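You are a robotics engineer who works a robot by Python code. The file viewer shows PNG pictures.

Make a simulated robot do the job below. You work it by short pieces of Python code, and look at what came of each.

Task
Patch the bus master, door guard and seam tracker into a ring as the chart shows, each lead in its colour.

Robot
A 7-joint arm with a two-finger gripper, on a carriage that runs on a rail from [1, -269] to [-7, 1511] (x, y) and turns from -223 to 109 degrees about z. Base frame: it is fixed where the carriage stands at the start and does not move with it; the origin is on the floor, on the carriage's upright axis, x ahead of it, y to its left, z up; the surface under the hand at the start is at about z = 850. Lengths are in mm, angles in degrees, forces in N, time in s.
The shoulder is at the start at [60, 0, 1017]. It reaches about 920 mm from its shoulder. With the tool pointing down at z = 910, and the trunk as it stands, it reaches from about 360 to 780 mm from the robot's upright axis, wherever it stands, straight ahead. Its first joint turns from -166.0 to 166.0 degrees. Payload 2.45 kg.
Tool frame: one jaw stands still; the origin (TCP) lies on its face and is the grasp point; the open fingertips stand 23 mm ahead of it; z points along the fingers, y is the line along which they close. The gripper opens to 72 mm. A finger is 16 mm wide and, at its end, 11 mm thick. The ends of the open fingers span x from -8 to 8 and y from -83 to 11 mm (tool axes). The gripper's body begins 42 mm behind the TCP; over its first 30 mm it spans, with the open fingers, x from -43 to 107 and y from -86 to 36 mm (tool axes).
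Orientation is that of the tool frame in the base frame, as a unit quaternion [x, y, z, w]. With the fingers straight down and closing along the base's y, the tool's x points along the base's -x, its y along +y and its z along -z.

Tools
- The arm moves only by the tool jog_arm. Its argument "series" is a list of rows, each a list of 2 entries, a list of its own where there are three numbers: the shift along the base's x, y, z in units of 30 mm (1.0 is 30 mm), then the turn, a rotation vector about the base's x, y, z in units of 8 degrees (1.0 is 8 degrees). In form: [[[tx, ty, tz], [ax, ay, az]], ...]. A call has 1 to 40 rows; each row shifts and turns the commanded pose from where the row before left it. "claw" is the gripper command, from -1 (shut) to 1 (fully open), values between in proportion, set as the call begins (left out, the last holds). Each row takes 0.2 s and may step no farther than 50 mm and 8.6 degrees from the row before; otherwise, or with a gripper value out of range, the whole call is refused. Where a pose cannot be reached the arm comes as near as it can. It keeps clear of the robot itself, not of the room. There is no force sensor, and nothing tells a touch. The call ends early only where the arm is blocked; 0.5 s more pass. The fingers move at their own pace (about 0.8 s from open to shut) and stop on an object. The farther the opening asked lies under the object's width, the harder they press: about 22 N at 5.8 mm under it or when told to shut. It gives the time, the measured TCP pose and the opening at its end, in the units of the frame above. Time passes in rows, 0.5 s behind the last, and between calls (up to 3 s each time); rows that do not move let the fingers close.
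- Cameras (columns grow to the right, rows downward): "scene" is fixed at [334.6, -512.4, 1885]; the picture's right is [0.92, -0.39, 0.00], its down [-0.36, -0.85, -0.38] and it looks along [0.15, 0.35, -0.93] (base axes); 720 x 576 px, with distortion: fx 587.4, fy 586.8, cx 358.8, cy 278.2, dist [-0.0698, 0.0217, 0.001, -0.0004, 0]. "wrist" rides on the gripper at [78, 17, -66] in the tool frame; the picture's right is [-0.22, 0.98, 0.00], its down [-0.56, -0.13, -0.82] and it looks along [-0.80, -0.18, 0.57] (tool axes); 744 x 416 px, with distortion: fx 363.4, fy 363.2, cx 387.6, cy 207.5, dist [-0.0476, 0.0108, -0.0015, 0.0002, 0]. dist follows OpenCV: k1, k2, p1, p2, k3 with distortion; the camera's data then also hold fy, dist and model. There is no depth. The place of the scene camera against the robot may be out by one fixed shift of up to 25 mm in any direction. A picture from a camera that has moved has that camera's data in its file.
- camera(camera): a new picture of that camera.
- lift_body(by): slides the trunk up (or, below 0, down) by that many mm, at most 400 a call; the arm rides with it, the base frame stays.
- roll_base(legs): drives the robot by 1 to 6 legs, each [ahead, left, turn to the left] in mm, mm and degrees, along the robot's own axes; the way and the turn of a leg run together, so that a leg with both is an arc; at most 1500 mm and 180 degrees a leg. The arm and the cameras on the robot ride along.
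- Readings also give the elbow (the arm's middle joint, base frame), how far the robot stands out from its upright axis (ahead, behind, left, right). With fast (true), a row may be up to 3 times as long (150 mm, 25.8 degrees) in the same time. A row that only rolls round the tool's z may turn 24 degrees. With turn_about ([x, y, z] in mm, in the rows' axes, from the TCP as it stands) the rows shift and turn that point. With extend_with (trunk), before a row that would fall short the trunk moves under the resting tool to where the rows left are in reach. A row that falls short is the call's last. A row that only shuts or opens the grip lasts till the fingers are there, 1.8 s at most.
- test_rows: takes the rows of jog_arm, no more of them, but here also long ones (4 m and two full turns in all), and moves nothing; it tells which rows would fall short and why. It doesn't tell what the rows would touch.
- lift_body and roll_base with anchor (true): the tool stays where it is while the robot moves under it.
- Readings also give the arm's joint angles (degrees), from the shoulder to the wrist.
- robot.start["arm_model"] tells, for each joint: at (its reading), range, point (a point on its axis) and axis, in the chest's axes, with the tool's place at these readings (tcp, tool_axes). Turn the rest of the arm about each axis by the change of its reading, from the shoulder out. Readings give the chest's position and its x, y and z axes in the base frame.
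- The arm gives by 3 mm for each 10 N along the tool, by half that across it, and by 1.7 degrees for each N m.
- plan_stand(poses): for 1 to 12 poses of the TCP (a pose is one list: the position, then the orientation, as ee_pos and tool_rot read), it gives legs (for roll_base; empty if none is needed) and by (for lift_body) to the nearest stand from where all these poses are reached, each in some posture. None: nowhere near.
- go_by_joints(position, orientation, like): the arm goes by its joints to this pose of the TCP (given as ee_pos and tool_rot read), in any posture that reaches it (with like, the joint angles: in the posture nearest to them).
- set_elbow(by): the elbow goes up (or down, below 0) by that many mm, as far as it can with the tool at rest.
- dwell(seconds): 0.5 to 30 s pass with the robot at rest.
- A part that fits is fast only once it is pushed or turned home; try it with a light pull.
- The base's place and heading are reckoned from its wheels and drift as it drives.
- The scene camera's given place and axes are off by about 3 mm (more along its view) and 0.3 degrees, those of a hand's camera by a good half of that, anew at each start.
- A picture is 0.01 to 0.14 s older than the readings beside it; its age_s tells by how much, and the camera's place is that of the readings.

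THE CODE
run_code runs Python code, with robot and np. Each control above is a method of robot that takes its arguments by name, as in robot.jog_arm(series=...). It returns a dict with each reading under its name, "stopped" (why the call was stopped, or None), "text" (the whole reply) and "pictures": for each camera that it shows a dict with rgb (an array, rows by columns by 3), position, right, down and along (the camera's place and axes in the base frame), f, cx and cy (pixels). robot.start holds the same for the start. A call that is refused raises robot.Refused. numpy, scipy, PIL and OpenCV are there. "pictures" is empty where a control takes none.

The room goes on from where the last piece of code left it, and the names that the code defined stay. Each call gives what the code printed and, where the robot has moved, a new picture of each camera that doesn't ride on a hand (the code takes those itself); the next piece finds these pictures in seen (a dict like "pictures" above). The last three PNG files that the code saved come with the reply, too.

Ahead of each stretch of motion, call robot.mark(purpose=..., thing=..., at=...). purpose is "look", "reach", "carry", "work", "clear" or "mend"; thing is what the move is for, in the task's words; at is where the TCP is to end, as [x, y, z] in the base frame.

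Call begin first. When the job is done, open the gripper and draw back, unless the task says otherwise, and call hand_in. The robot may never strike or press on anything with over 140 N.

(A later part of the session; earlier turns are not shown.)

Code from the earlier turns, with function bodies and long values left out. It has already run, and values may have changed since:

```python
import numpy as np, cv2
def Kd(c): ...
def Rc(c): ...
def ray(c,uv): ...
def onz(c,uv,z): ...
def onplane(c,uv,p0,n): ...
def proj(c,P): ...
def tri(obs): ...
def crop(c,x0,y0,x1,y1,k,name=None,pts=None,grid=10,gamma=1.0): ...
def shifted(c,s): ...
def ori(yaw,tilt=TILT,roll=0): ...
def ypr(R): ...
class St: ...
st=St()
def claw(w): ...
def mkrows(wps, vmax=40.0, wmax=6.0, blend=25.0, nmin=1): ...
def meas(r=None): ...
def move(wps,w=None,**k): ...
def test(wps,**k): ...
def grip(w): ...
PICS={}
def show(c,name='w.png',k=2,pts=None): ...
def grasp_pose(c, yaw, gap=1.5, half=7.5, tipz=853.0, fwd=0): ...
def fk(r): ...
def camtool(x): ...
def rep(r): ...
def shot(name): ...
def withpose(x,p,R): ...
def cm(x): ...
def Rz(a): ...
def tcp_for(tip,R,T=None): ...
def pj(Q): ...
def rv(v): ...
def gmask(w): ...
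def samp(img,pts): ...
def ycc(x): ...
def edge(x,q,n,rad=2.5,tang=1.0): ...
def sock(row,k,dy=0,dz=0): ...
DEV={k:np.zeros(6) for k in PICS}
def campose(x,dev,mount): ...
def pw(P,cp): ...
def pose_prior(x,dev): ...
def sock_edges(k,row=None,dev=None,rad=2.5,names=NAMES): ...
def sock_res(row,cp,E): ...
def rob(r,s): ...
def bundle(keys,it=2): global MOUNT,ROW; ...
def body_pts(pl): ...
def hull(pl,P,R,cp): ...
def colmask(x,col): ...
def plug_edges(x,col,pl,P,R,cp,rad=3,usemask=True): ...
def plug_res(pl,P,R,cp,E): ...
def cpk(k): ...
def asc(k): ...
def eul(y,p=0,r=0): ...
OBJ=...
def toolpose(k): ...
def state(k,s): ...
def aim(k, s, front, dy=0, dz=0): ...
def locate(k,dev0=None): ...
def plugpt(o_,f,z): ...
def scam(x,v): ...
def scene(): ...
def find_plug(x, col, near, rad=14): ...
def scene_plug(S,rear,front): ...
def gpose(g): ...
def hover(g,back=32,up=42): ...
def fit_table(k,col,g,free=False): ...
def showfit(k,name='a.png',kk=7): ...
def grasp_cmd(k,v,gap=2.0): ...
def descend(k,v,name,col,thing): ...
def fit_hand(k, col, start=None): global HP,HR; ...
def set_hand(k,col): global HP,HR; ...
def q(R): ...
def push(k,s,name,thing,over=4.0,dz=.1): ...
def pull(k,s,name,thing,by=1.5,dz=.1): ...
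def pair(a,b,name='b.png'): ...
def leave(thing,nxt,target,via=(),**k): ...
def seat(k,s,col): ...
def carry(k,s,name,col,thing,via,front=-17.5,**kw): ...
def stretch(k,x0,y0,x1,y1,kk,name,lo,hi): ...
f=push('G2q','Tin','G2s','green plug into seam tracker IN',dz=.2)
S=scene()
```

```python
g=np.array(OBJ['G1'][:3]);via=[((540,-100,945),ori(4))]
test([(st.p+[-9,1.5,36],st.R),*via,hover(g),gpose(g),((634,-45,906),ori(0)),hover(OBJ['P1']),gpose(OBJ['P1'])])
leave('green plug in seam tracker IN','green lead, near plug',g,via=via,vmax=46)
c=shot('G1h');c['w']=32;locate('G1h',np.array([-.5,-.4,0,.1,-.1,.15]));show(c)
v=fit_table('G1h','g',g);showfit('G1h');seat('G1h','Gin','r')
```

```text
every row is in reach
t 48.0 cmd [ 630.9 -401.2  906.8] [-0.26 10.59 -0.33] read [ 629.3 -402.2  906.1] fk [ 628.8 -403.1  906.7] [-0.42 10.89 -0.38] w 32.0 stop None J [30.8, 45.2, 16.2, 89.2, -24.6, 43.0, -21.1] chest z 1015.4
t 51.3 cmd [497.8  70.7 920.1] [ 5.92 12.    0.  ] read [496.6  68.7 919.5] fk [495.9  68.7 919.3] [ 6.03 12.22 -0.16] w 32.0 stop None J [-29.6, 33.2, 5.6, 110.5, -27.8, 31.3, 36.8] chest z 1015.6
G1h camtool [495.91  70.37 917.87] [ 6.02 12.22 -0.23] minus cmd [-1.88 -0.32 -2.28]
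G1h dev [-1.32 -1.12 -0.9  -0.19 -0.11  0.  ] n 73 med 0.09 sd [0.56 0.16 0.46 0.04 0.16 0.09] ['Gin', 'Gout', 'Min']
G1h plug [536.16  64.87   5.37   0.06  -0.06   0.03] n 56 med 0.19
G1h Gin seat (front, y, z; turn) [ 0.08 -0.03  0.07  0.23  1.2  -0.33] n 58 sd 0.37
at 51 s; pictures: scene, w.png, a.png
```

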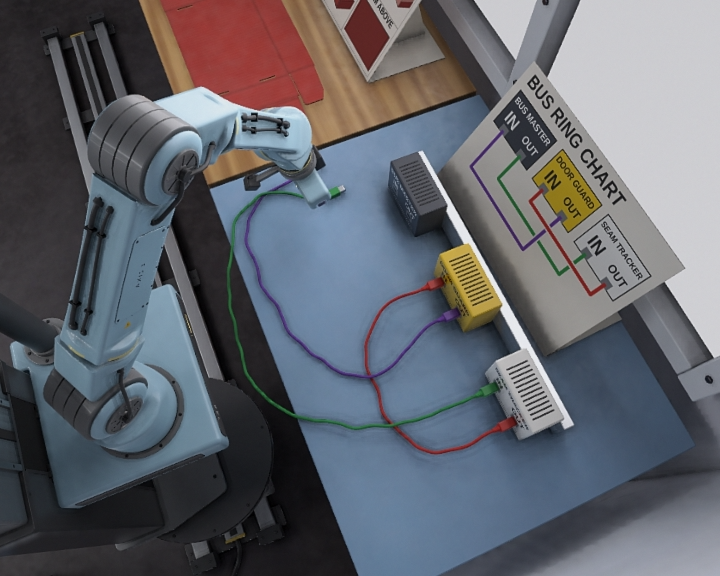

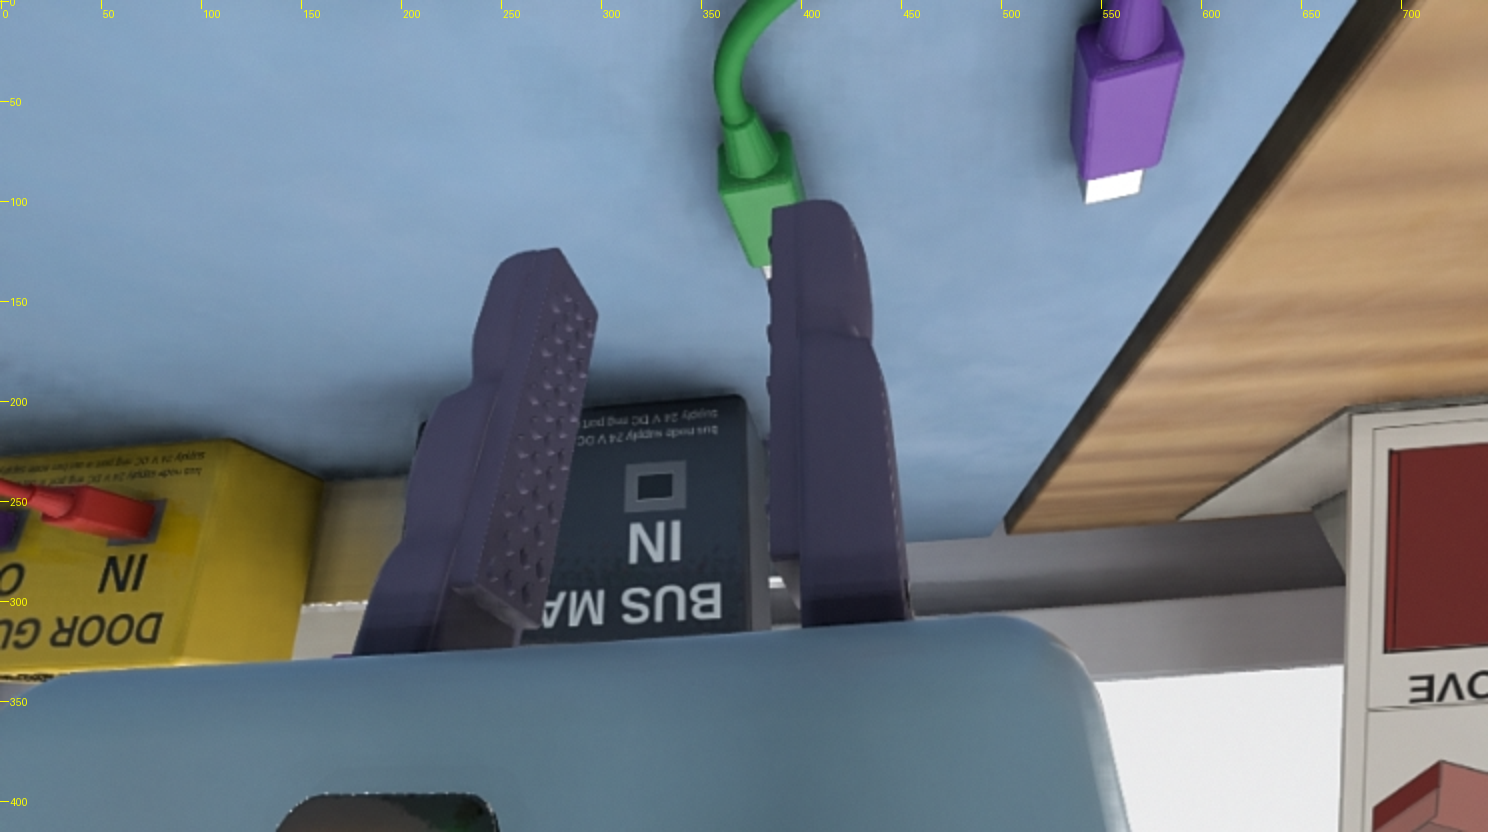

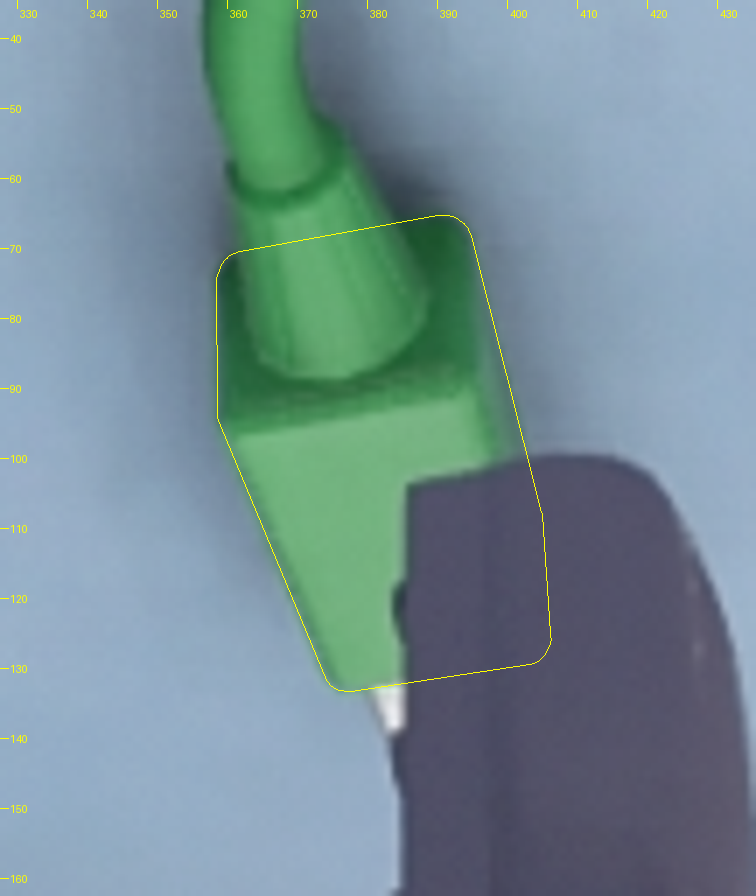

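```python
OBJ['P1']=fit_table('G1h','p',OBJ['P1'])[:3]
v[3]=.2
t=descend('G1h',v,'G1g','g','green lead, near plug')
if abs(t[0])<3 and -13<t[1]<-7 and 15.5<t[2]<19.5:
    grip(0);c=shot('G1c');c['w']=st.last['gripper_width'];set_hand('G1c','g');showfit('G1c')
else: show(PICS['G1g'])
```

```text
G1h plug [516.1  135.6   11.71   0.02   0.24  -0.06] n 72 med 0.11
t 53.0 cmd [532.9  75.3 878.6] [ 5.37 11.91  0.2 ] read [531.5  74.1 877.9] fk [531.6  73.3 877.9] [ 5.56 12.44  0.28] w 32.0 stop None J [-28.5, 40.5, 4.8, 104.9, -27.5, 28.6, 36.6] chest z 1015.6
G1g camtool [531.55  74.41 877.79] [ 5.61 12.51  0.23] minus cmd [-1.4  -0.9  -0.84]
G1g plug [535.96  64.41   5.07  -0.14   0.51  -0.11] n 64 med 0.17
in tool [  0.3  -10.15  17.78] yaw diff -0.3
t 53.7 cmd [532.9  75.3 878.6] [ 5.37 11.91  0.2 ] read [531.8  74.  877.9] fk [532.4  73.2 878.1] [ 5.52 12.06  0.51] w 14.6 stop None J [-27.9, 40.6, 5.4, 104.6, -27.3, 29.1, 36.0] chest z 1015.6
G1c camtool [532.2   75.66 877.5 ] [ 5.6  11.99  0.47] minus cmd [-0.75  0.35 -1.14]
G1c hand [ 1.3  -7.7  17.13] rot [ 0.04 -0.8   0.32] n 66 med 0.19 sd [0.25 0.11 0.28 0.29 0.51 0.24]
HP [ 1.23 -7.69 17.56]
at 54 s; pictures: scene, a.png
```

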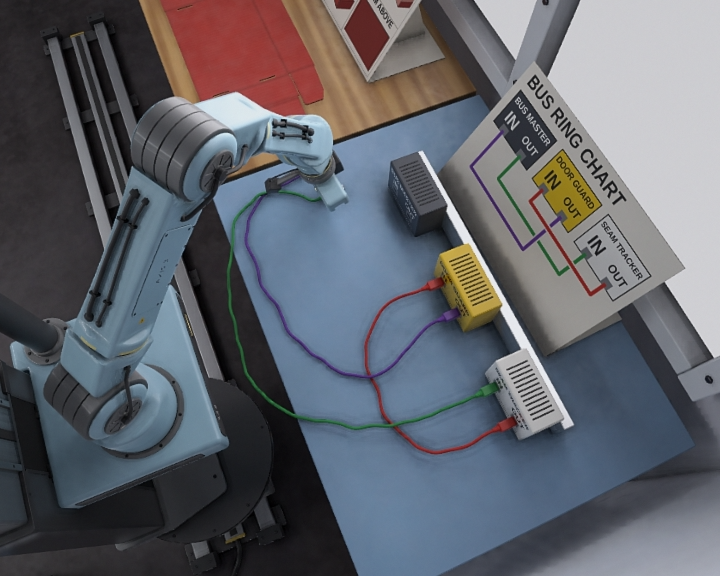

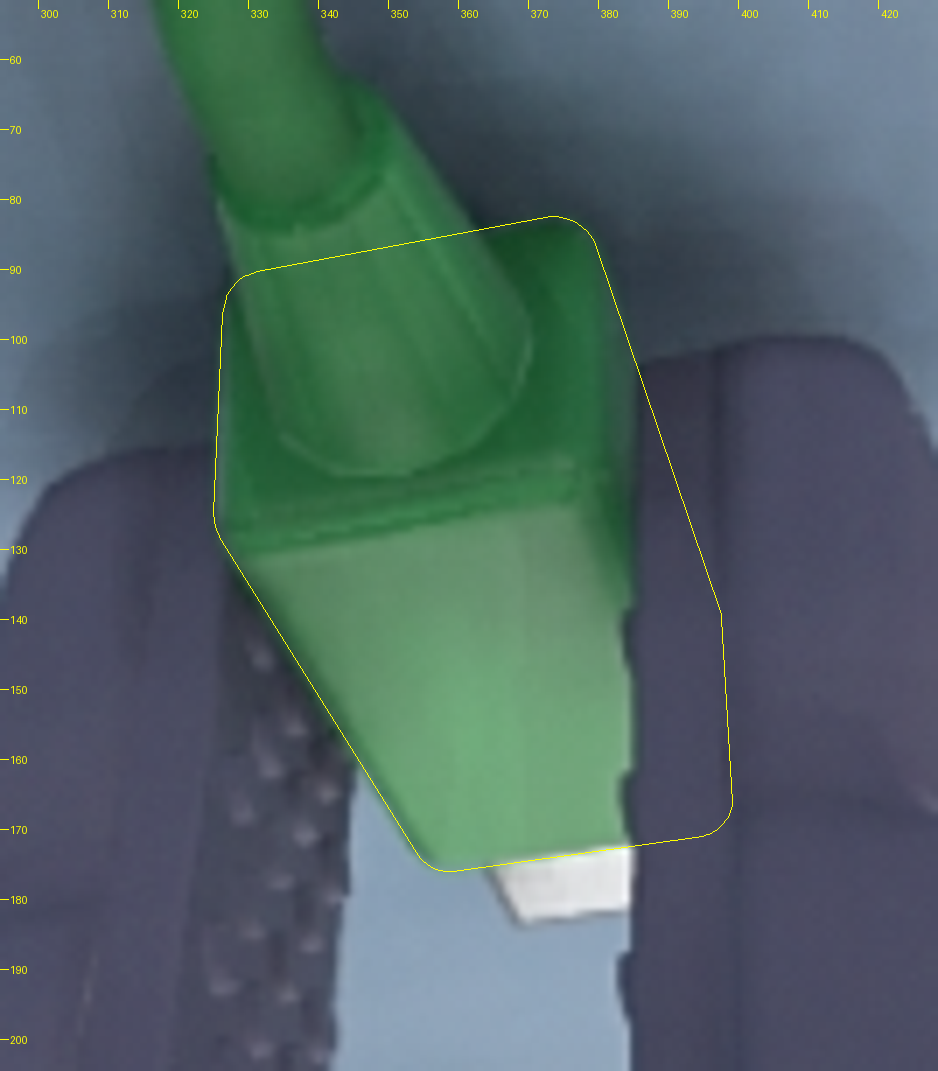

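```python
DEV['x']=np.array([-.6,-.7,-.8,0,-.1,.1])
carry('x','Mout','G1q','g','green lead to bus master OUT',[(st.p+[5,-1,28],ori(5))],blend=24)
```

```text
t 56.3 cmd [612.9 -45.3 906.8] [ 0.36 11.09 -0.2 ] read [610.8 -46.9 905.7] fk [612.  -47.6 905.8] [ 0.69 11.67 -0.15] w 14.6 stop None J [-10.1, 40.7, 9.5, 97.9, -27.7, 36.9, 21.1] chest z 1015.4
G1q camtool [611.37 -45.93 904.66] [ 0.64 11.61 -0.04] minus cmd [-1.49 -0.65 -2.14]
G1q dev [-1.68 -1.81 -1.34  0.12 -0.34  0.36] n 130 med 0.09 sd [0.09 0.06 0.1  0.02 0.15 0.03] ['Gin', 'Gout', 'Min', 'Mout']
G1q hand [ 1.02 -7.71 17.39] rot [-0.07 -1.45  0.36] n 76 med 0.22 sd [0.25 0.11 0.29 0.28 0.52 0.23]
G1q body front [-18.48  -0.98   0.02] tip [-5.48 -0.93  0.07] ypr [ 0.26 -0.24  0.12]
at 56 s; pictures: scene, w.png, b.png
```

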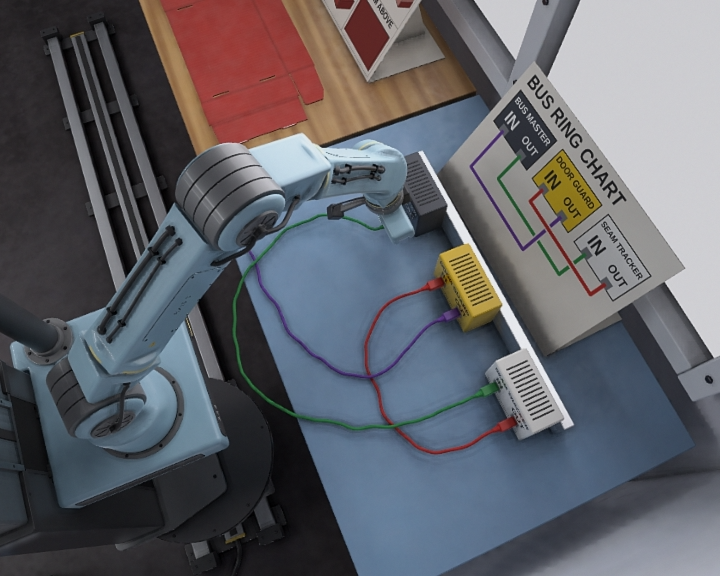

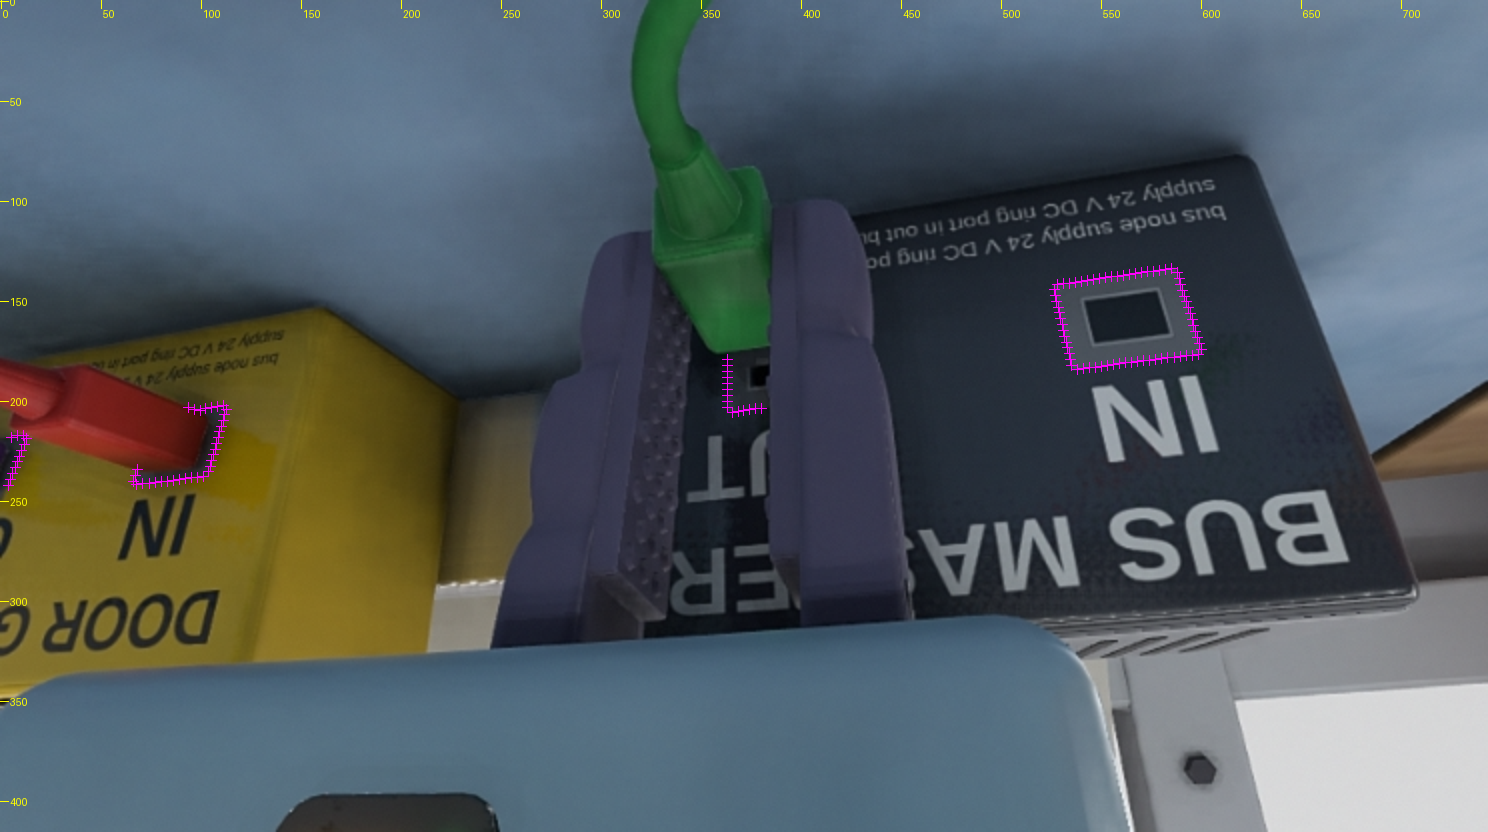

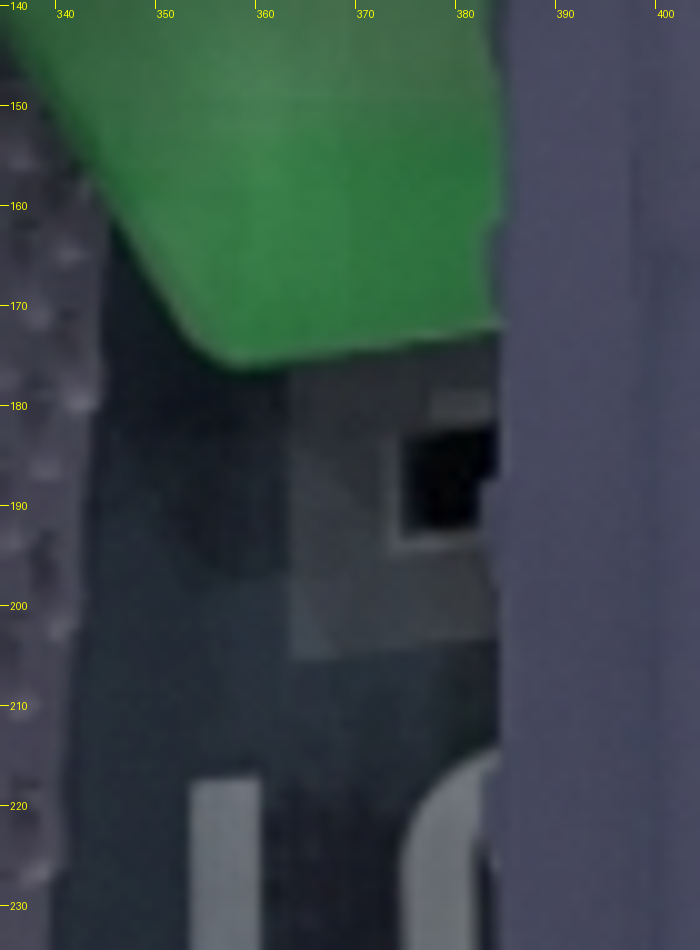

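```python
f=push('G1q','Mout','G1s','green plug into bus master OUT',dz=.1);fit_hand('G1s','g')
if f[0]>-1.5:
    pull('G1q','Mout','G1u','green plug in bus master OUT',by=1.7-min(0,f[0]+.3),dz=.1);pair('G1s','G1u')
else: pair('G1q','G1s')
S=scene();crop(S,215,135,395,275,7,'a.png')
```

```text
t 58.1 cmd [635.4 -44.  906.9] [ 0.1  10.86 -0.32] read [629.9 -44.8 906.6] fk [630.8 -45.2 905.7] [-0.09 10.52 -0.34] w 14.6 stop None J [-9.8, 43.1, 9.8, 92.5, -27.9, 41.8, 18.6] chest z 1014.6
G1s camtool [630.09 -43.89 905.93] [ 0.07 10.44 -0.34] minus cmd [-5.35  0.11 -1.01]
G1s dev [-5.8  -0.91 -0.86  0.01  0.39 -0.08] n 127 med 0.07 sd [0.12 0.09 0.07 0.04 0.14 0.05] ['Gin', 'Min', 'Mout']
G1s body front [-0.4   0.76  0.37] tip [12.6   0.66  0.21] ypr [-0.44  0.72 -0.11]
G1s hand [ 1.42 -7.67 16.88] rot [ 0.07 -1.62  0.26] n 50 med 0.25 sd [0.25 0.11 0.32 0.29 0.88 0.27]
t 58.6 cmd [629.6 -44.  906.9] [ 0.1  10.86 -0.32] read [629.7 -45.  906.3] fk [630.1 -45.1 904.8] [ 0.29 10.99 -0.3 ] w 14.6 stop None J [-9.9, 42.8, 9.7, 93.3, -27.9, 40.6, 19.0] chest z 1014.7
G1u camtool [629.82 -45.82 904.73] [ 0.27 11.09 -0.28] minus cmd [ 0.18 -1.77 -2.22]
G1u dev [-0.24 -1.05 -1.04  0.07 -0.16  0.21] n 126 med 0.06 sd [0.12 0.09 0.06 0.04 0.14 0.05] ['Gin', 'Min', 'Mout']
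G1u body front [-0.42  0.68  0.35] tip [12.58  0.65  0.31] ypr [-0.15  0.18 -0.05]
at 59 s; pictures: scene, b.png, a.png
```

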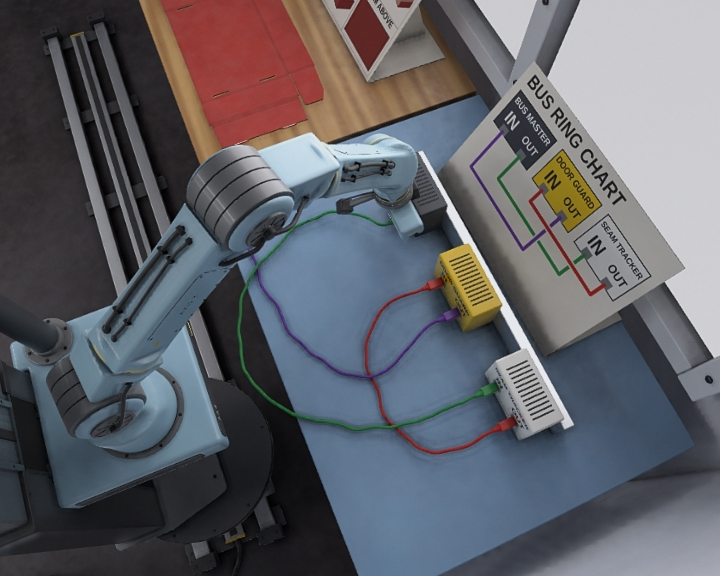

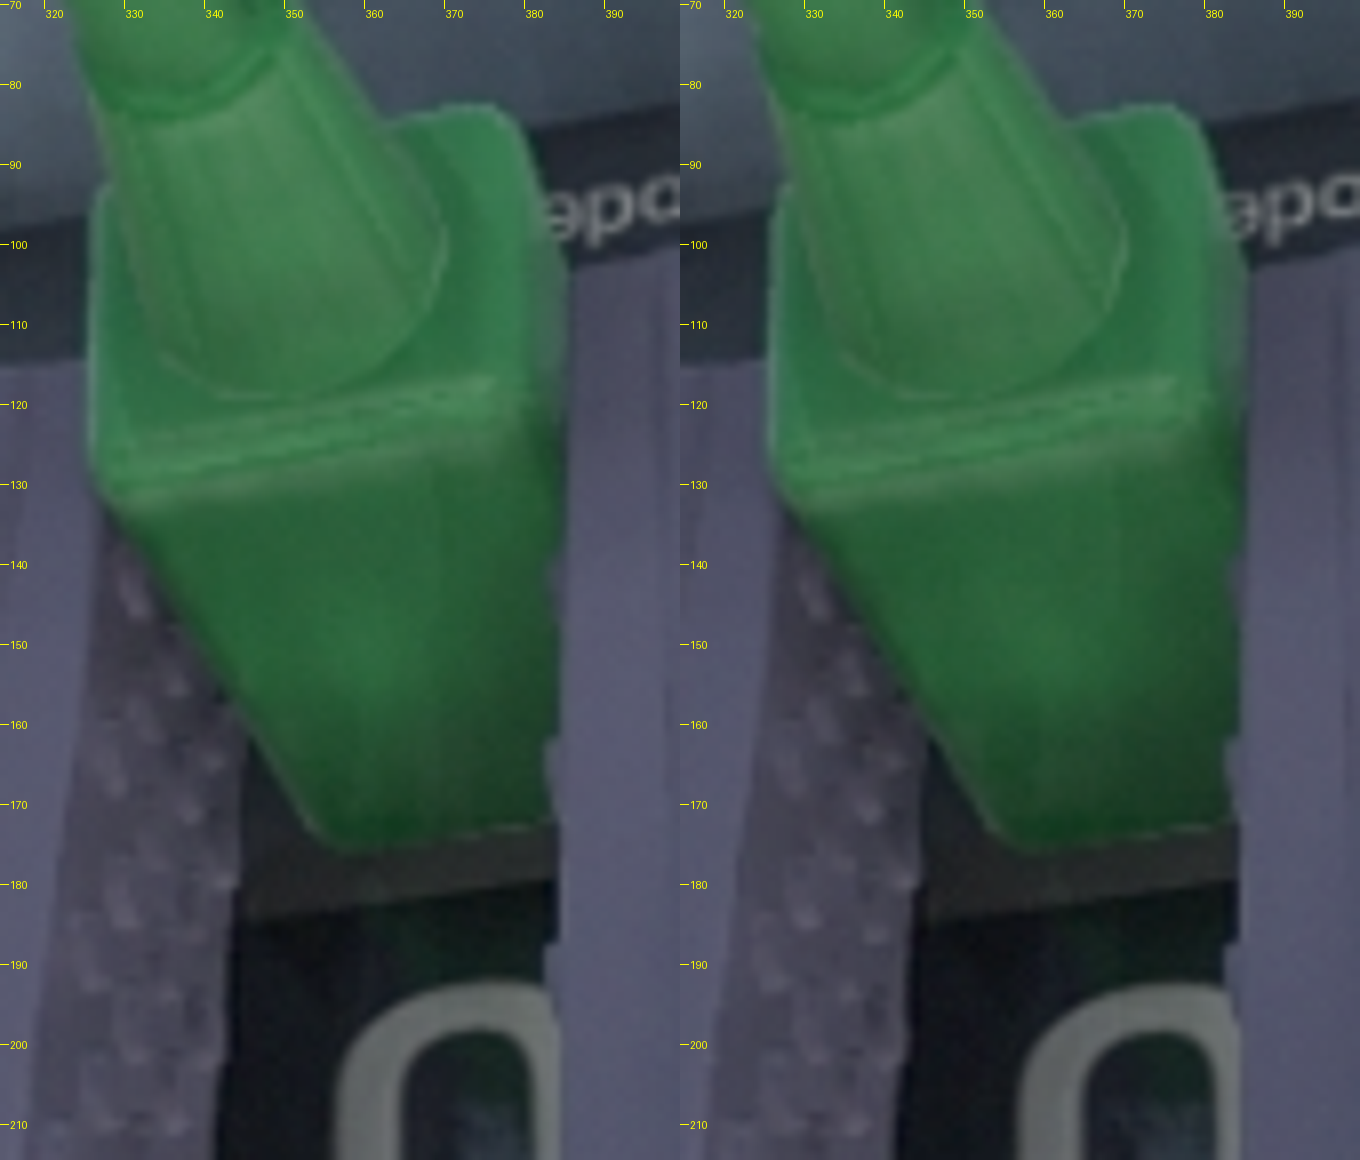

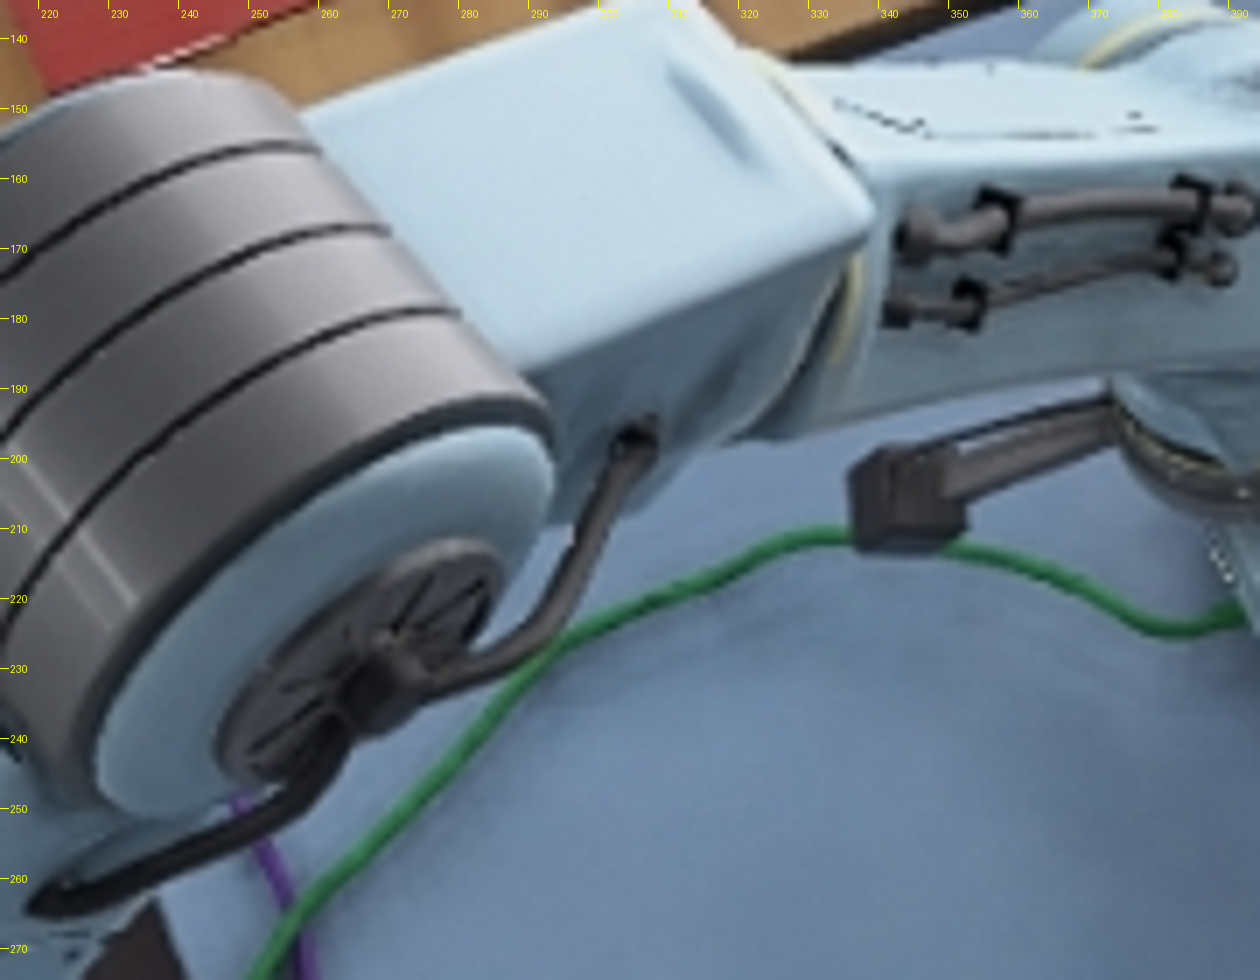

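```python
g=np.array(OBJ['P1'][:3])
leave('green plug in bus master OUT','purple lead, near plug',g,vmax=42)
c=shot('P1h');c['w']=32;locate('P1h',np.array([-1,-1,-.8,-.1,-.1,.1]));show(c)
v=fit_table('P1h','p',g);showfit('P1h')
```

```text
t 59.4 cmd [629.6 -44.  906.9] [ 0.1  10.86 -0.32] read [628.3 -44.4 906.2] fk [628.7 -44.9 905.1] [ 0.3  11.16 -0.33] w 32.1 stop None J [-10.0, 42.6, 9.6, 93.7, -27.9, 40.2, 19.3] chest z 1014.7
t 61.6 cmd [478.4 137.7 920.1] [11.71 12.   -0.  ] read [477.2 137.1 921.5] fk [477.7 137.1 919.6] [11.52 12.2  -0.13] w 32.1 stop None J [-35.5, 35.6, 7.7, 105.3, -30.3, 35.3, 38.2] chest z 1014.7
P1h camtool [476.6  138.81 919.55] [11.49 12.25 -0.01] minus cmd [-1.81  1.12 -0.6 ]
P1h dev [-0.97 -0.07  0.02 -0.06 -0.17 -0.26] n 23 med 0.09 sd [0.72 0.65 0.61 0.16 0.17 0.14] ['Mout']
P1h plug [515.33 135.27  11.65   0.18   0.     0.1 ] n 60 med 0.18
at 62 s; pictures: scene, w.png, a.png
```

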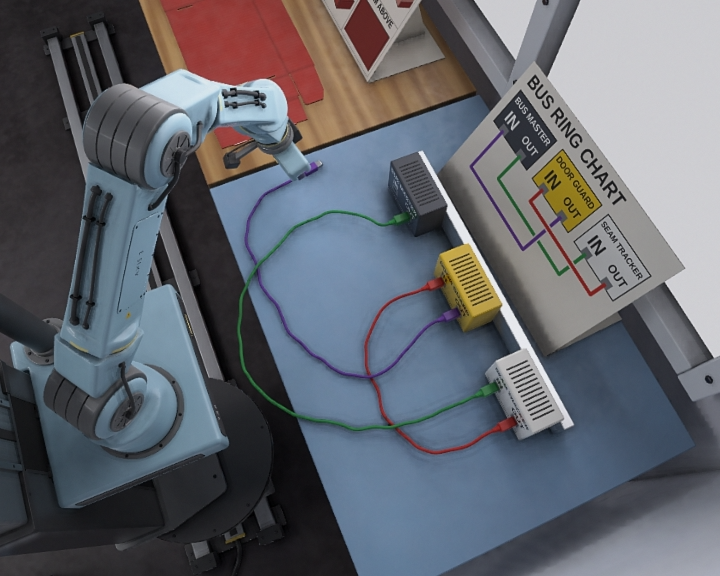

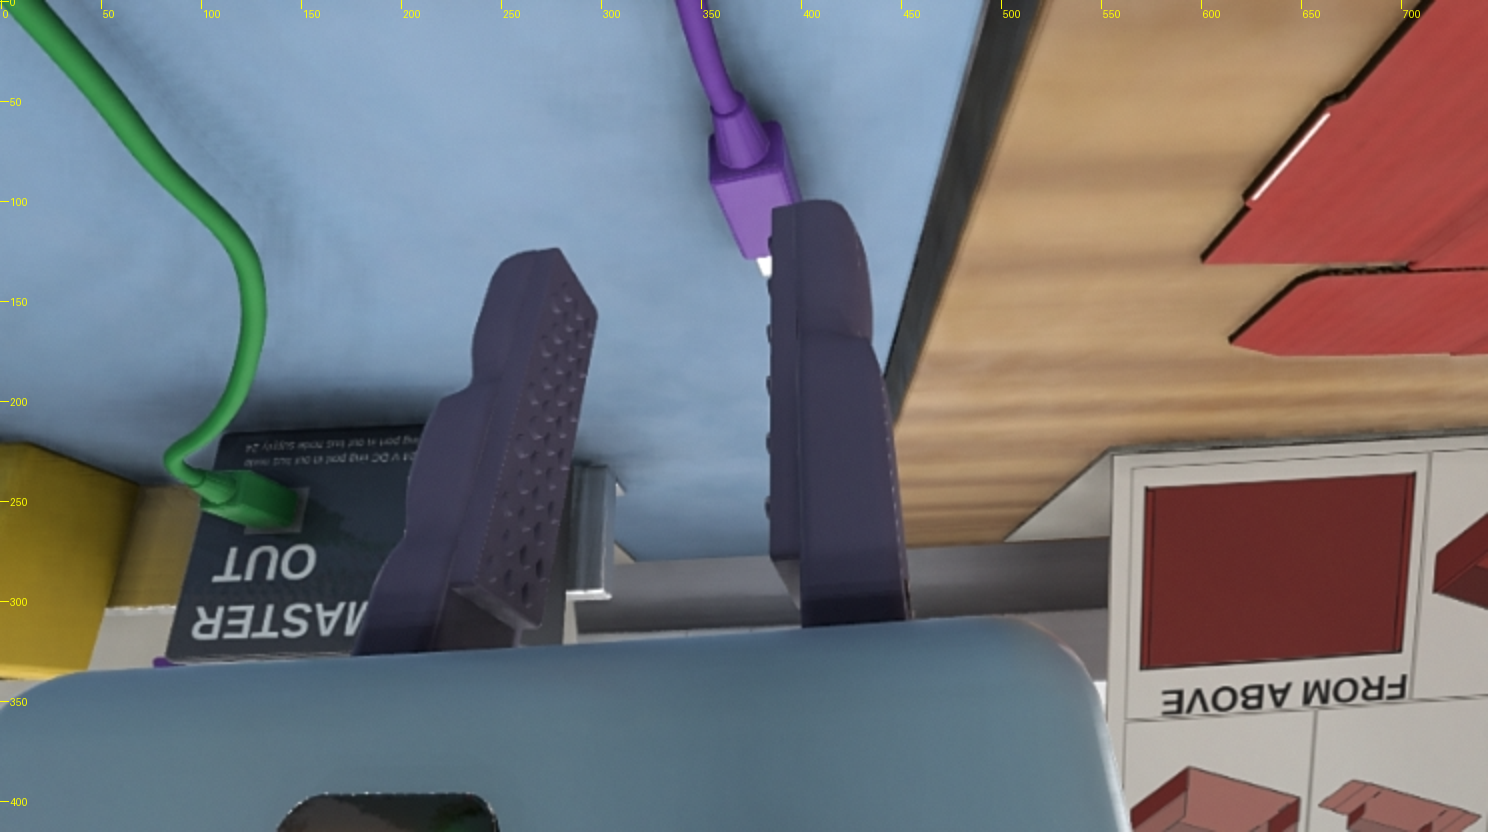

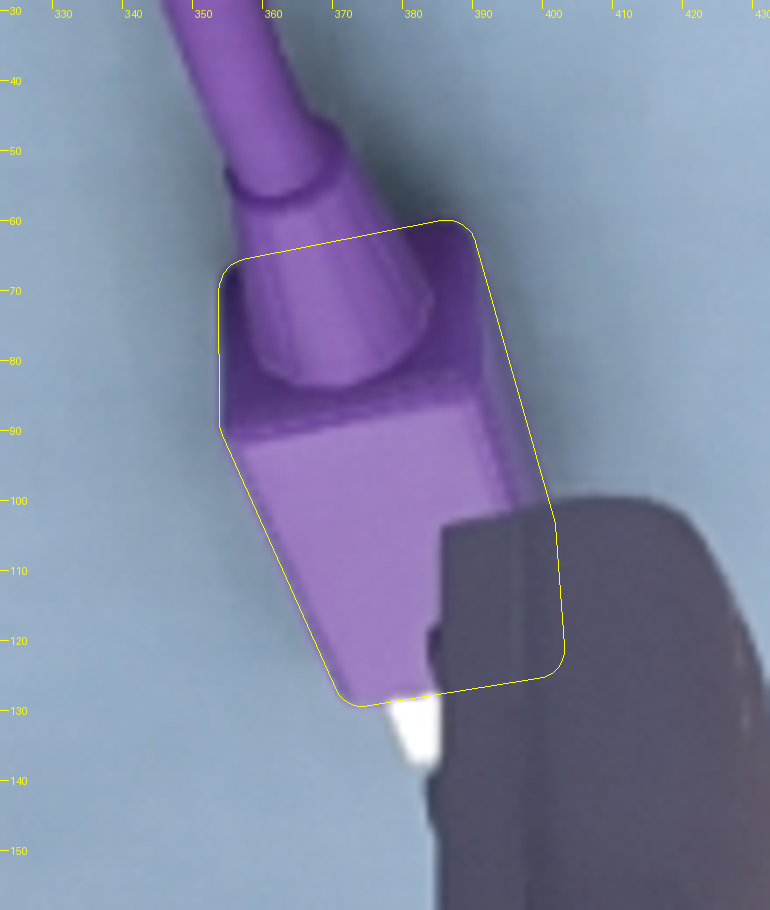

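```python
seat('P1h','Mout','g')
v[3]=.4
t=descend('P1h',v,'P1g','p','purple lead, near plug')
if abs(t[0])<3 and -13<t[1]<-7 and 15.5<t[2]<19.5:
    grip(0);c=shot('P1c');c['w']=st.last['gripper_width'];set_hand('P1c','p');showfit('P1c')
else: show(PICS['P1g'])
```

```text
P1h Mout seat (front, y, z; turn) [ 0.69 -0.02  0.09 -0.52  0.19 -0.25] n 37 sd 0.78
t 63.1 cmd [510.8 144.1 877.9] [11.91 11.84  0.1 ] read [509.6 144.6 877.7] fk [509.4 144.1 876.3] [12.12 12.12 -0.05] w 32.1 stop None J [-34.5, 42.7, 7.0, 100.1, -30.4, 32.8, 37.2] chest z 1014.7
P1g camtool [509.34 142.87 877.75] [12.05 12.18 -0.04] minus cmd [-1.44 -1.24 -0.17]
P1g plug [517.4  135.1   11.31   0.15   0.01  -0.21] n 63 med 0.11
in tool [ -1.89 -10.29  18.16] yaw diff -0.34
t 63.9 cmd [510.8 144.1 877.9] [11.91 11.84  0.1 ] read [509.6 144.6 878. ] fk [509.3 144.1 876.4] [12.12 12.12 -0.05] w 15.1 stop None J [-34.5, 42.7, 7.0, 100.1, -30.4, 32.8, 37.2] chest z 1014.7
P1c camtool [509.25 142.87 878.08] [12.05 12.2  -0.04] minus cmd [-1.53 -1.23  0.16]
P1c hand [-0.37 -7.78 17.26] rot [ 0.05 -0.59  0.26] n 48 med 0.2 sd [0.31 0.13 0.34 0.29 0.55 0.26]
HP [-0.44 -7.77 17.69]
at 64 s; pictures: scene, a.png
```

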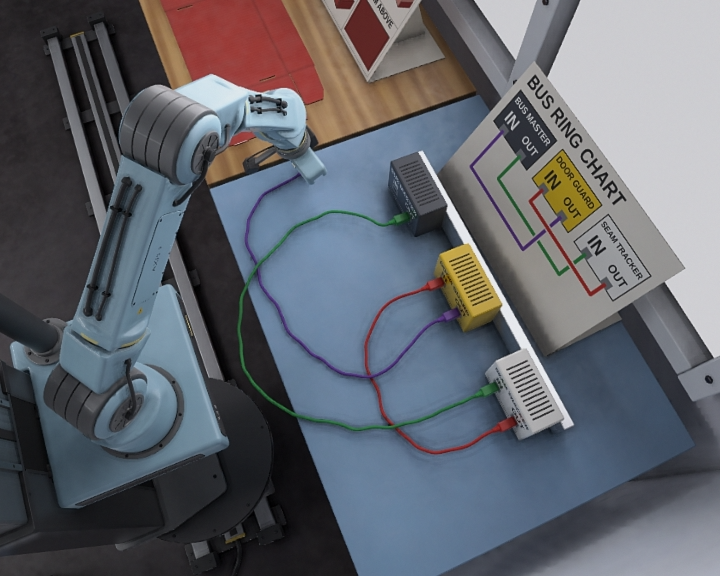

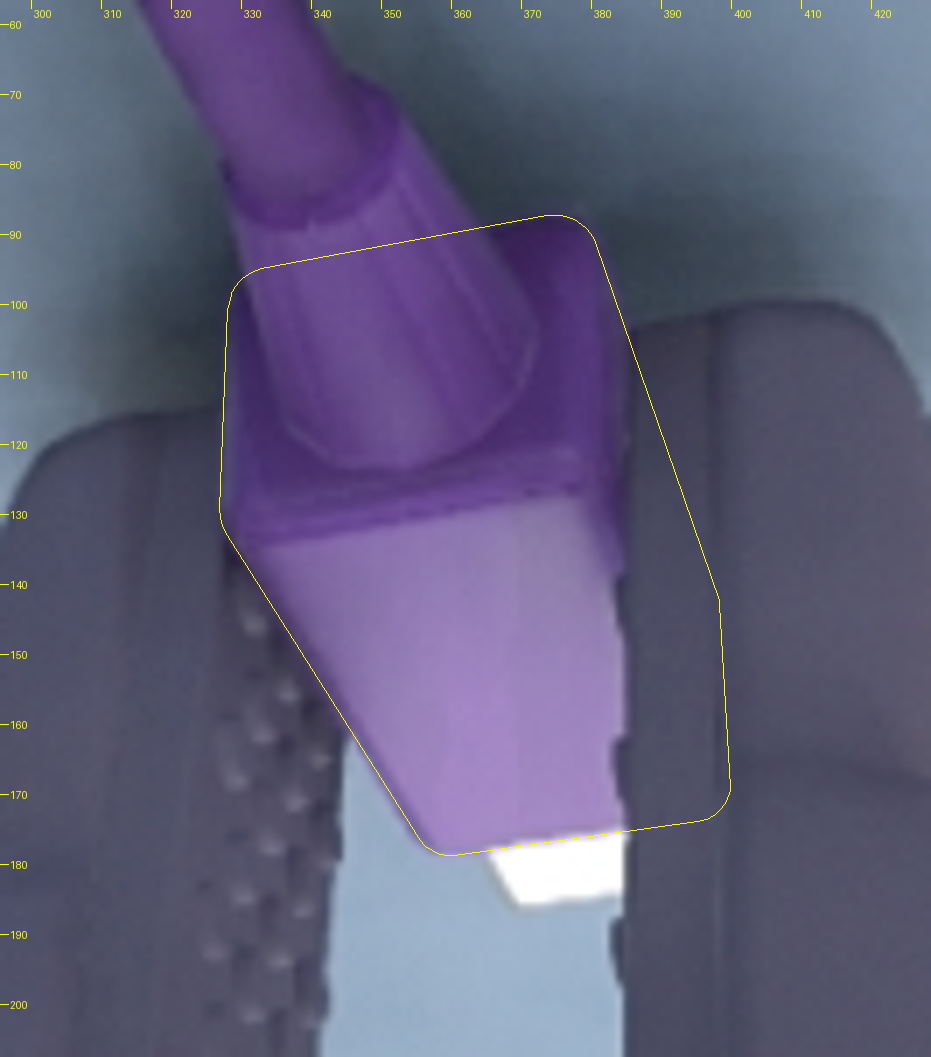

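```python
DEV['x']=np.array([-1.4,-1.1,-1.1,0,-.2,.15])
carry('x','Min','P1q','p','purple lead to bus master IN',[(st.p+[5,-1,36],ori(10))],blend=24)
```

```text
t 66.1 cmd [611.4  19.2 906.9] [ 0.24 11.2  -0.18] read [610.9  19.  905.7] fk [611.6  18.1 904.7] [ 0.32 11.58 -0.13] w 14.8 stop None J [-17.2, 43.0, 8.9, 92.9, -29.2, 40.8, 26.6] chest z 1015.0
P1q camtool [610.58  19.31 904.84] [ 0.38 11.58 -0.1 ] minus cmd [-0.86  0.13 -2.05]
P1q dev [-1.15 -0.5  -1.48  0.13 -0.2   0.22] n 60 med 0.1 sd [0.31 0.08 0.18 0.06 0.18 0.07] ['Gin', 'Min', 'Mout']
P1q hand [-0.36 -7.73 17.04] rot [ 0.01 -0.29  0.23] n 59 med 0.29 sd [0.3  0.12 0.34 0.29 0.56 0.25]
P1q body front [-17.23   0.66   0.1 ] tip [-4.23  0.68  0.1 ] ypr [ 0.07 -0.01  0.13]
at 66 s; pictures: scene, w.png, b.png
```

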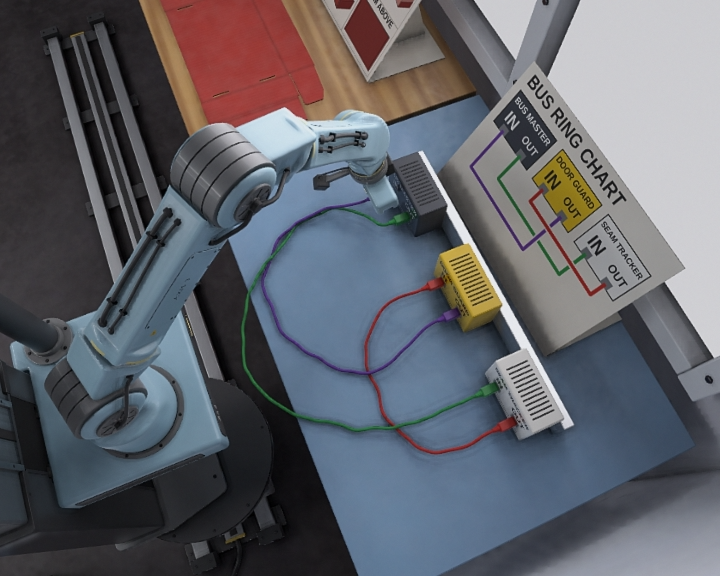

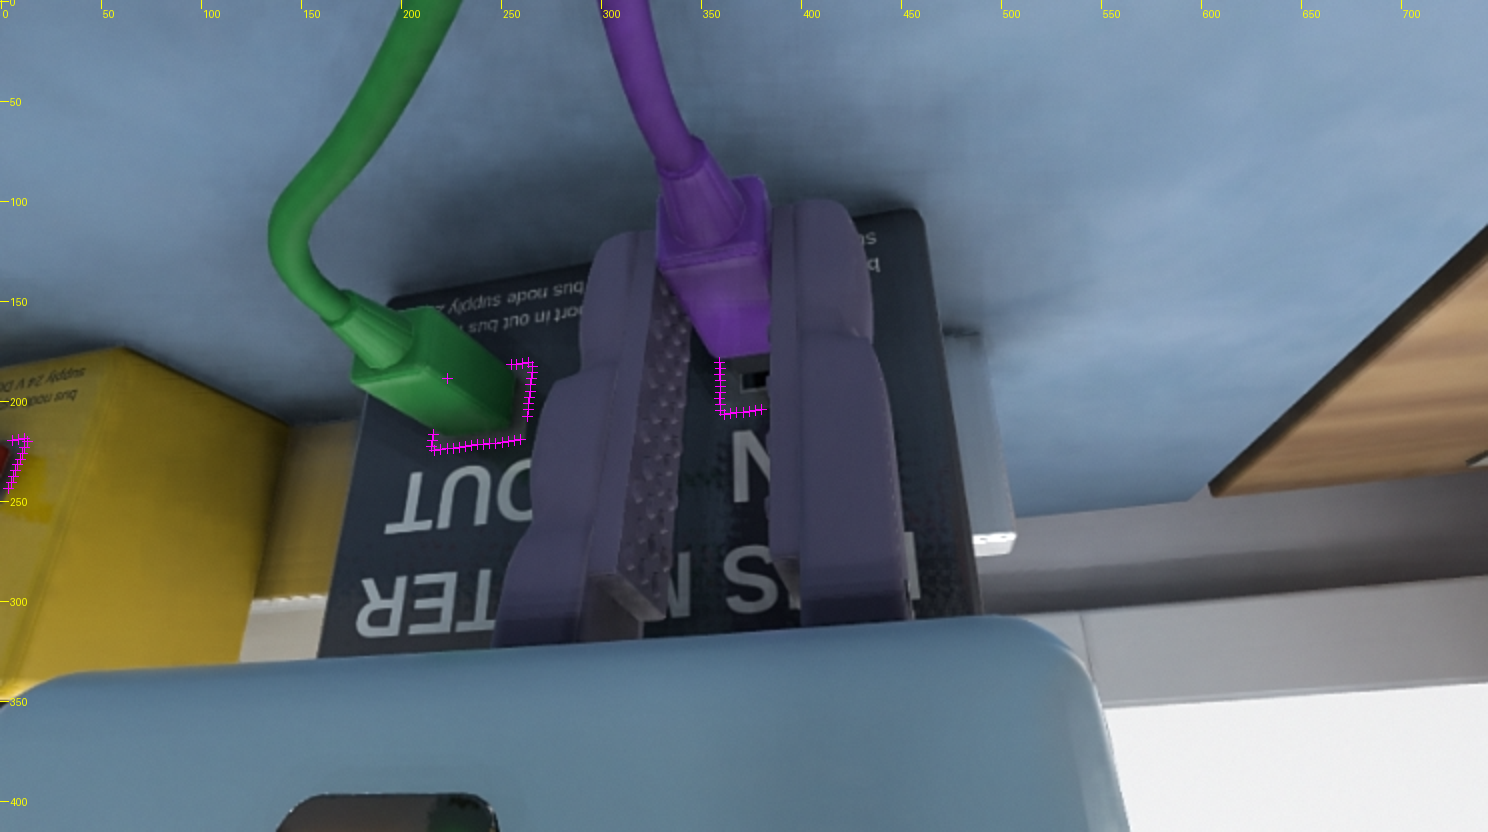

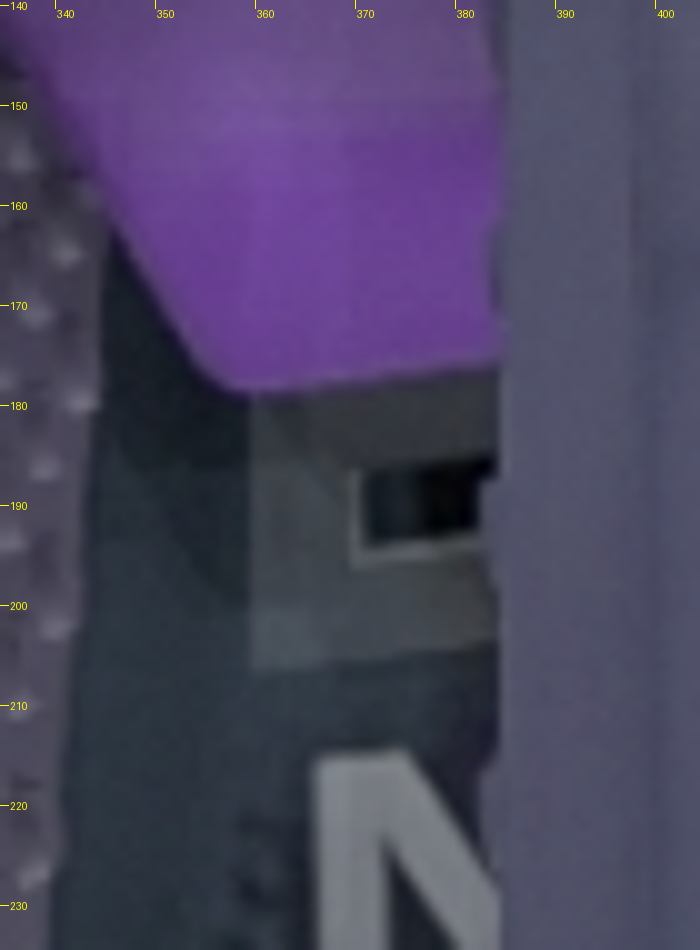

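```python
f=push('P1q','Min','P1s','purple plug into bus master IN',dz=0);fit_hand('P1s','p')
if f[0]>-1.5:
    pull('P1q','Min','P1u','purple plug in bus master IN',by=1.7-min(0,f[0]+.3),dz=0);pair('P1s','P1u')
else: pair('P1q','P1s')
```

```text
t 67.9 cmd [632.7  18.7 906.8] [ 0.17 11.2  -0.31] read [628.4  18.6 906.8] fk [627.8  17.9 905.2] [-0.01 10.95 -0.2 ] w 14.8 stop None J [-16.5, 45.1, 9.3, 88.3, -29.3, 44.4, 24.0] chest z 1015.2
P1s camtool [627.76  19.47 904.3 ] [ 0.1  10.96 -0.22] minus cmd [-4.93  0.72 -2.48]
P1s dev [-4.39 -0.59 -1.71  0.04  0.24 -0.25] n 54 med 0.12 sd [0.39 0.23 0.21 0.1  0.18 0.16] ['Min', 'Mout']
P1s body front [ 0.56 -0.25 -0.36] tip [13.56 -0.36 -0.46] ypr [-0.47  0.45 -0.1 ]
P1s hand [-0.03 -7.65 16.78] rot [ 0.01 -2.14  0.21] n 35 med 0.16 sd [0.29 0.13 0.37 0.3  0.96 0.28]
t 68.5 cmd [627.   18.7 906.8] [ 0.17 11.2  -0.31] read [628.2  18.3 906.6] fk [627.4  19.1 905.5] [ 0.38 11.51 -0.09] w 14.8 stop None J [-16.6, 44.7, 9.2, 89.1, -29.3, 43.2, 24.4] chest z 1015.5
P1u camtool [628.61  19.56 904.69] [ 0.41 11.49 -0.1 ] minus cmd [ 1.62  0.86 -2.08]
P1u dev [ 0.39 -0.33 -1.47  0.19 -0.18  0.2 ] n 53 med 0.11 sd [0.36 0.16 0.2  0.1  0.18 0.16] ['Min', 'Mout']
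P1u body front [-0.18  0.17 -0.  ] tip [12.82  0.17 -0.01] ypr [-0.02  0.02  0.06]
at 69 s; pictures: scene, b.png
```

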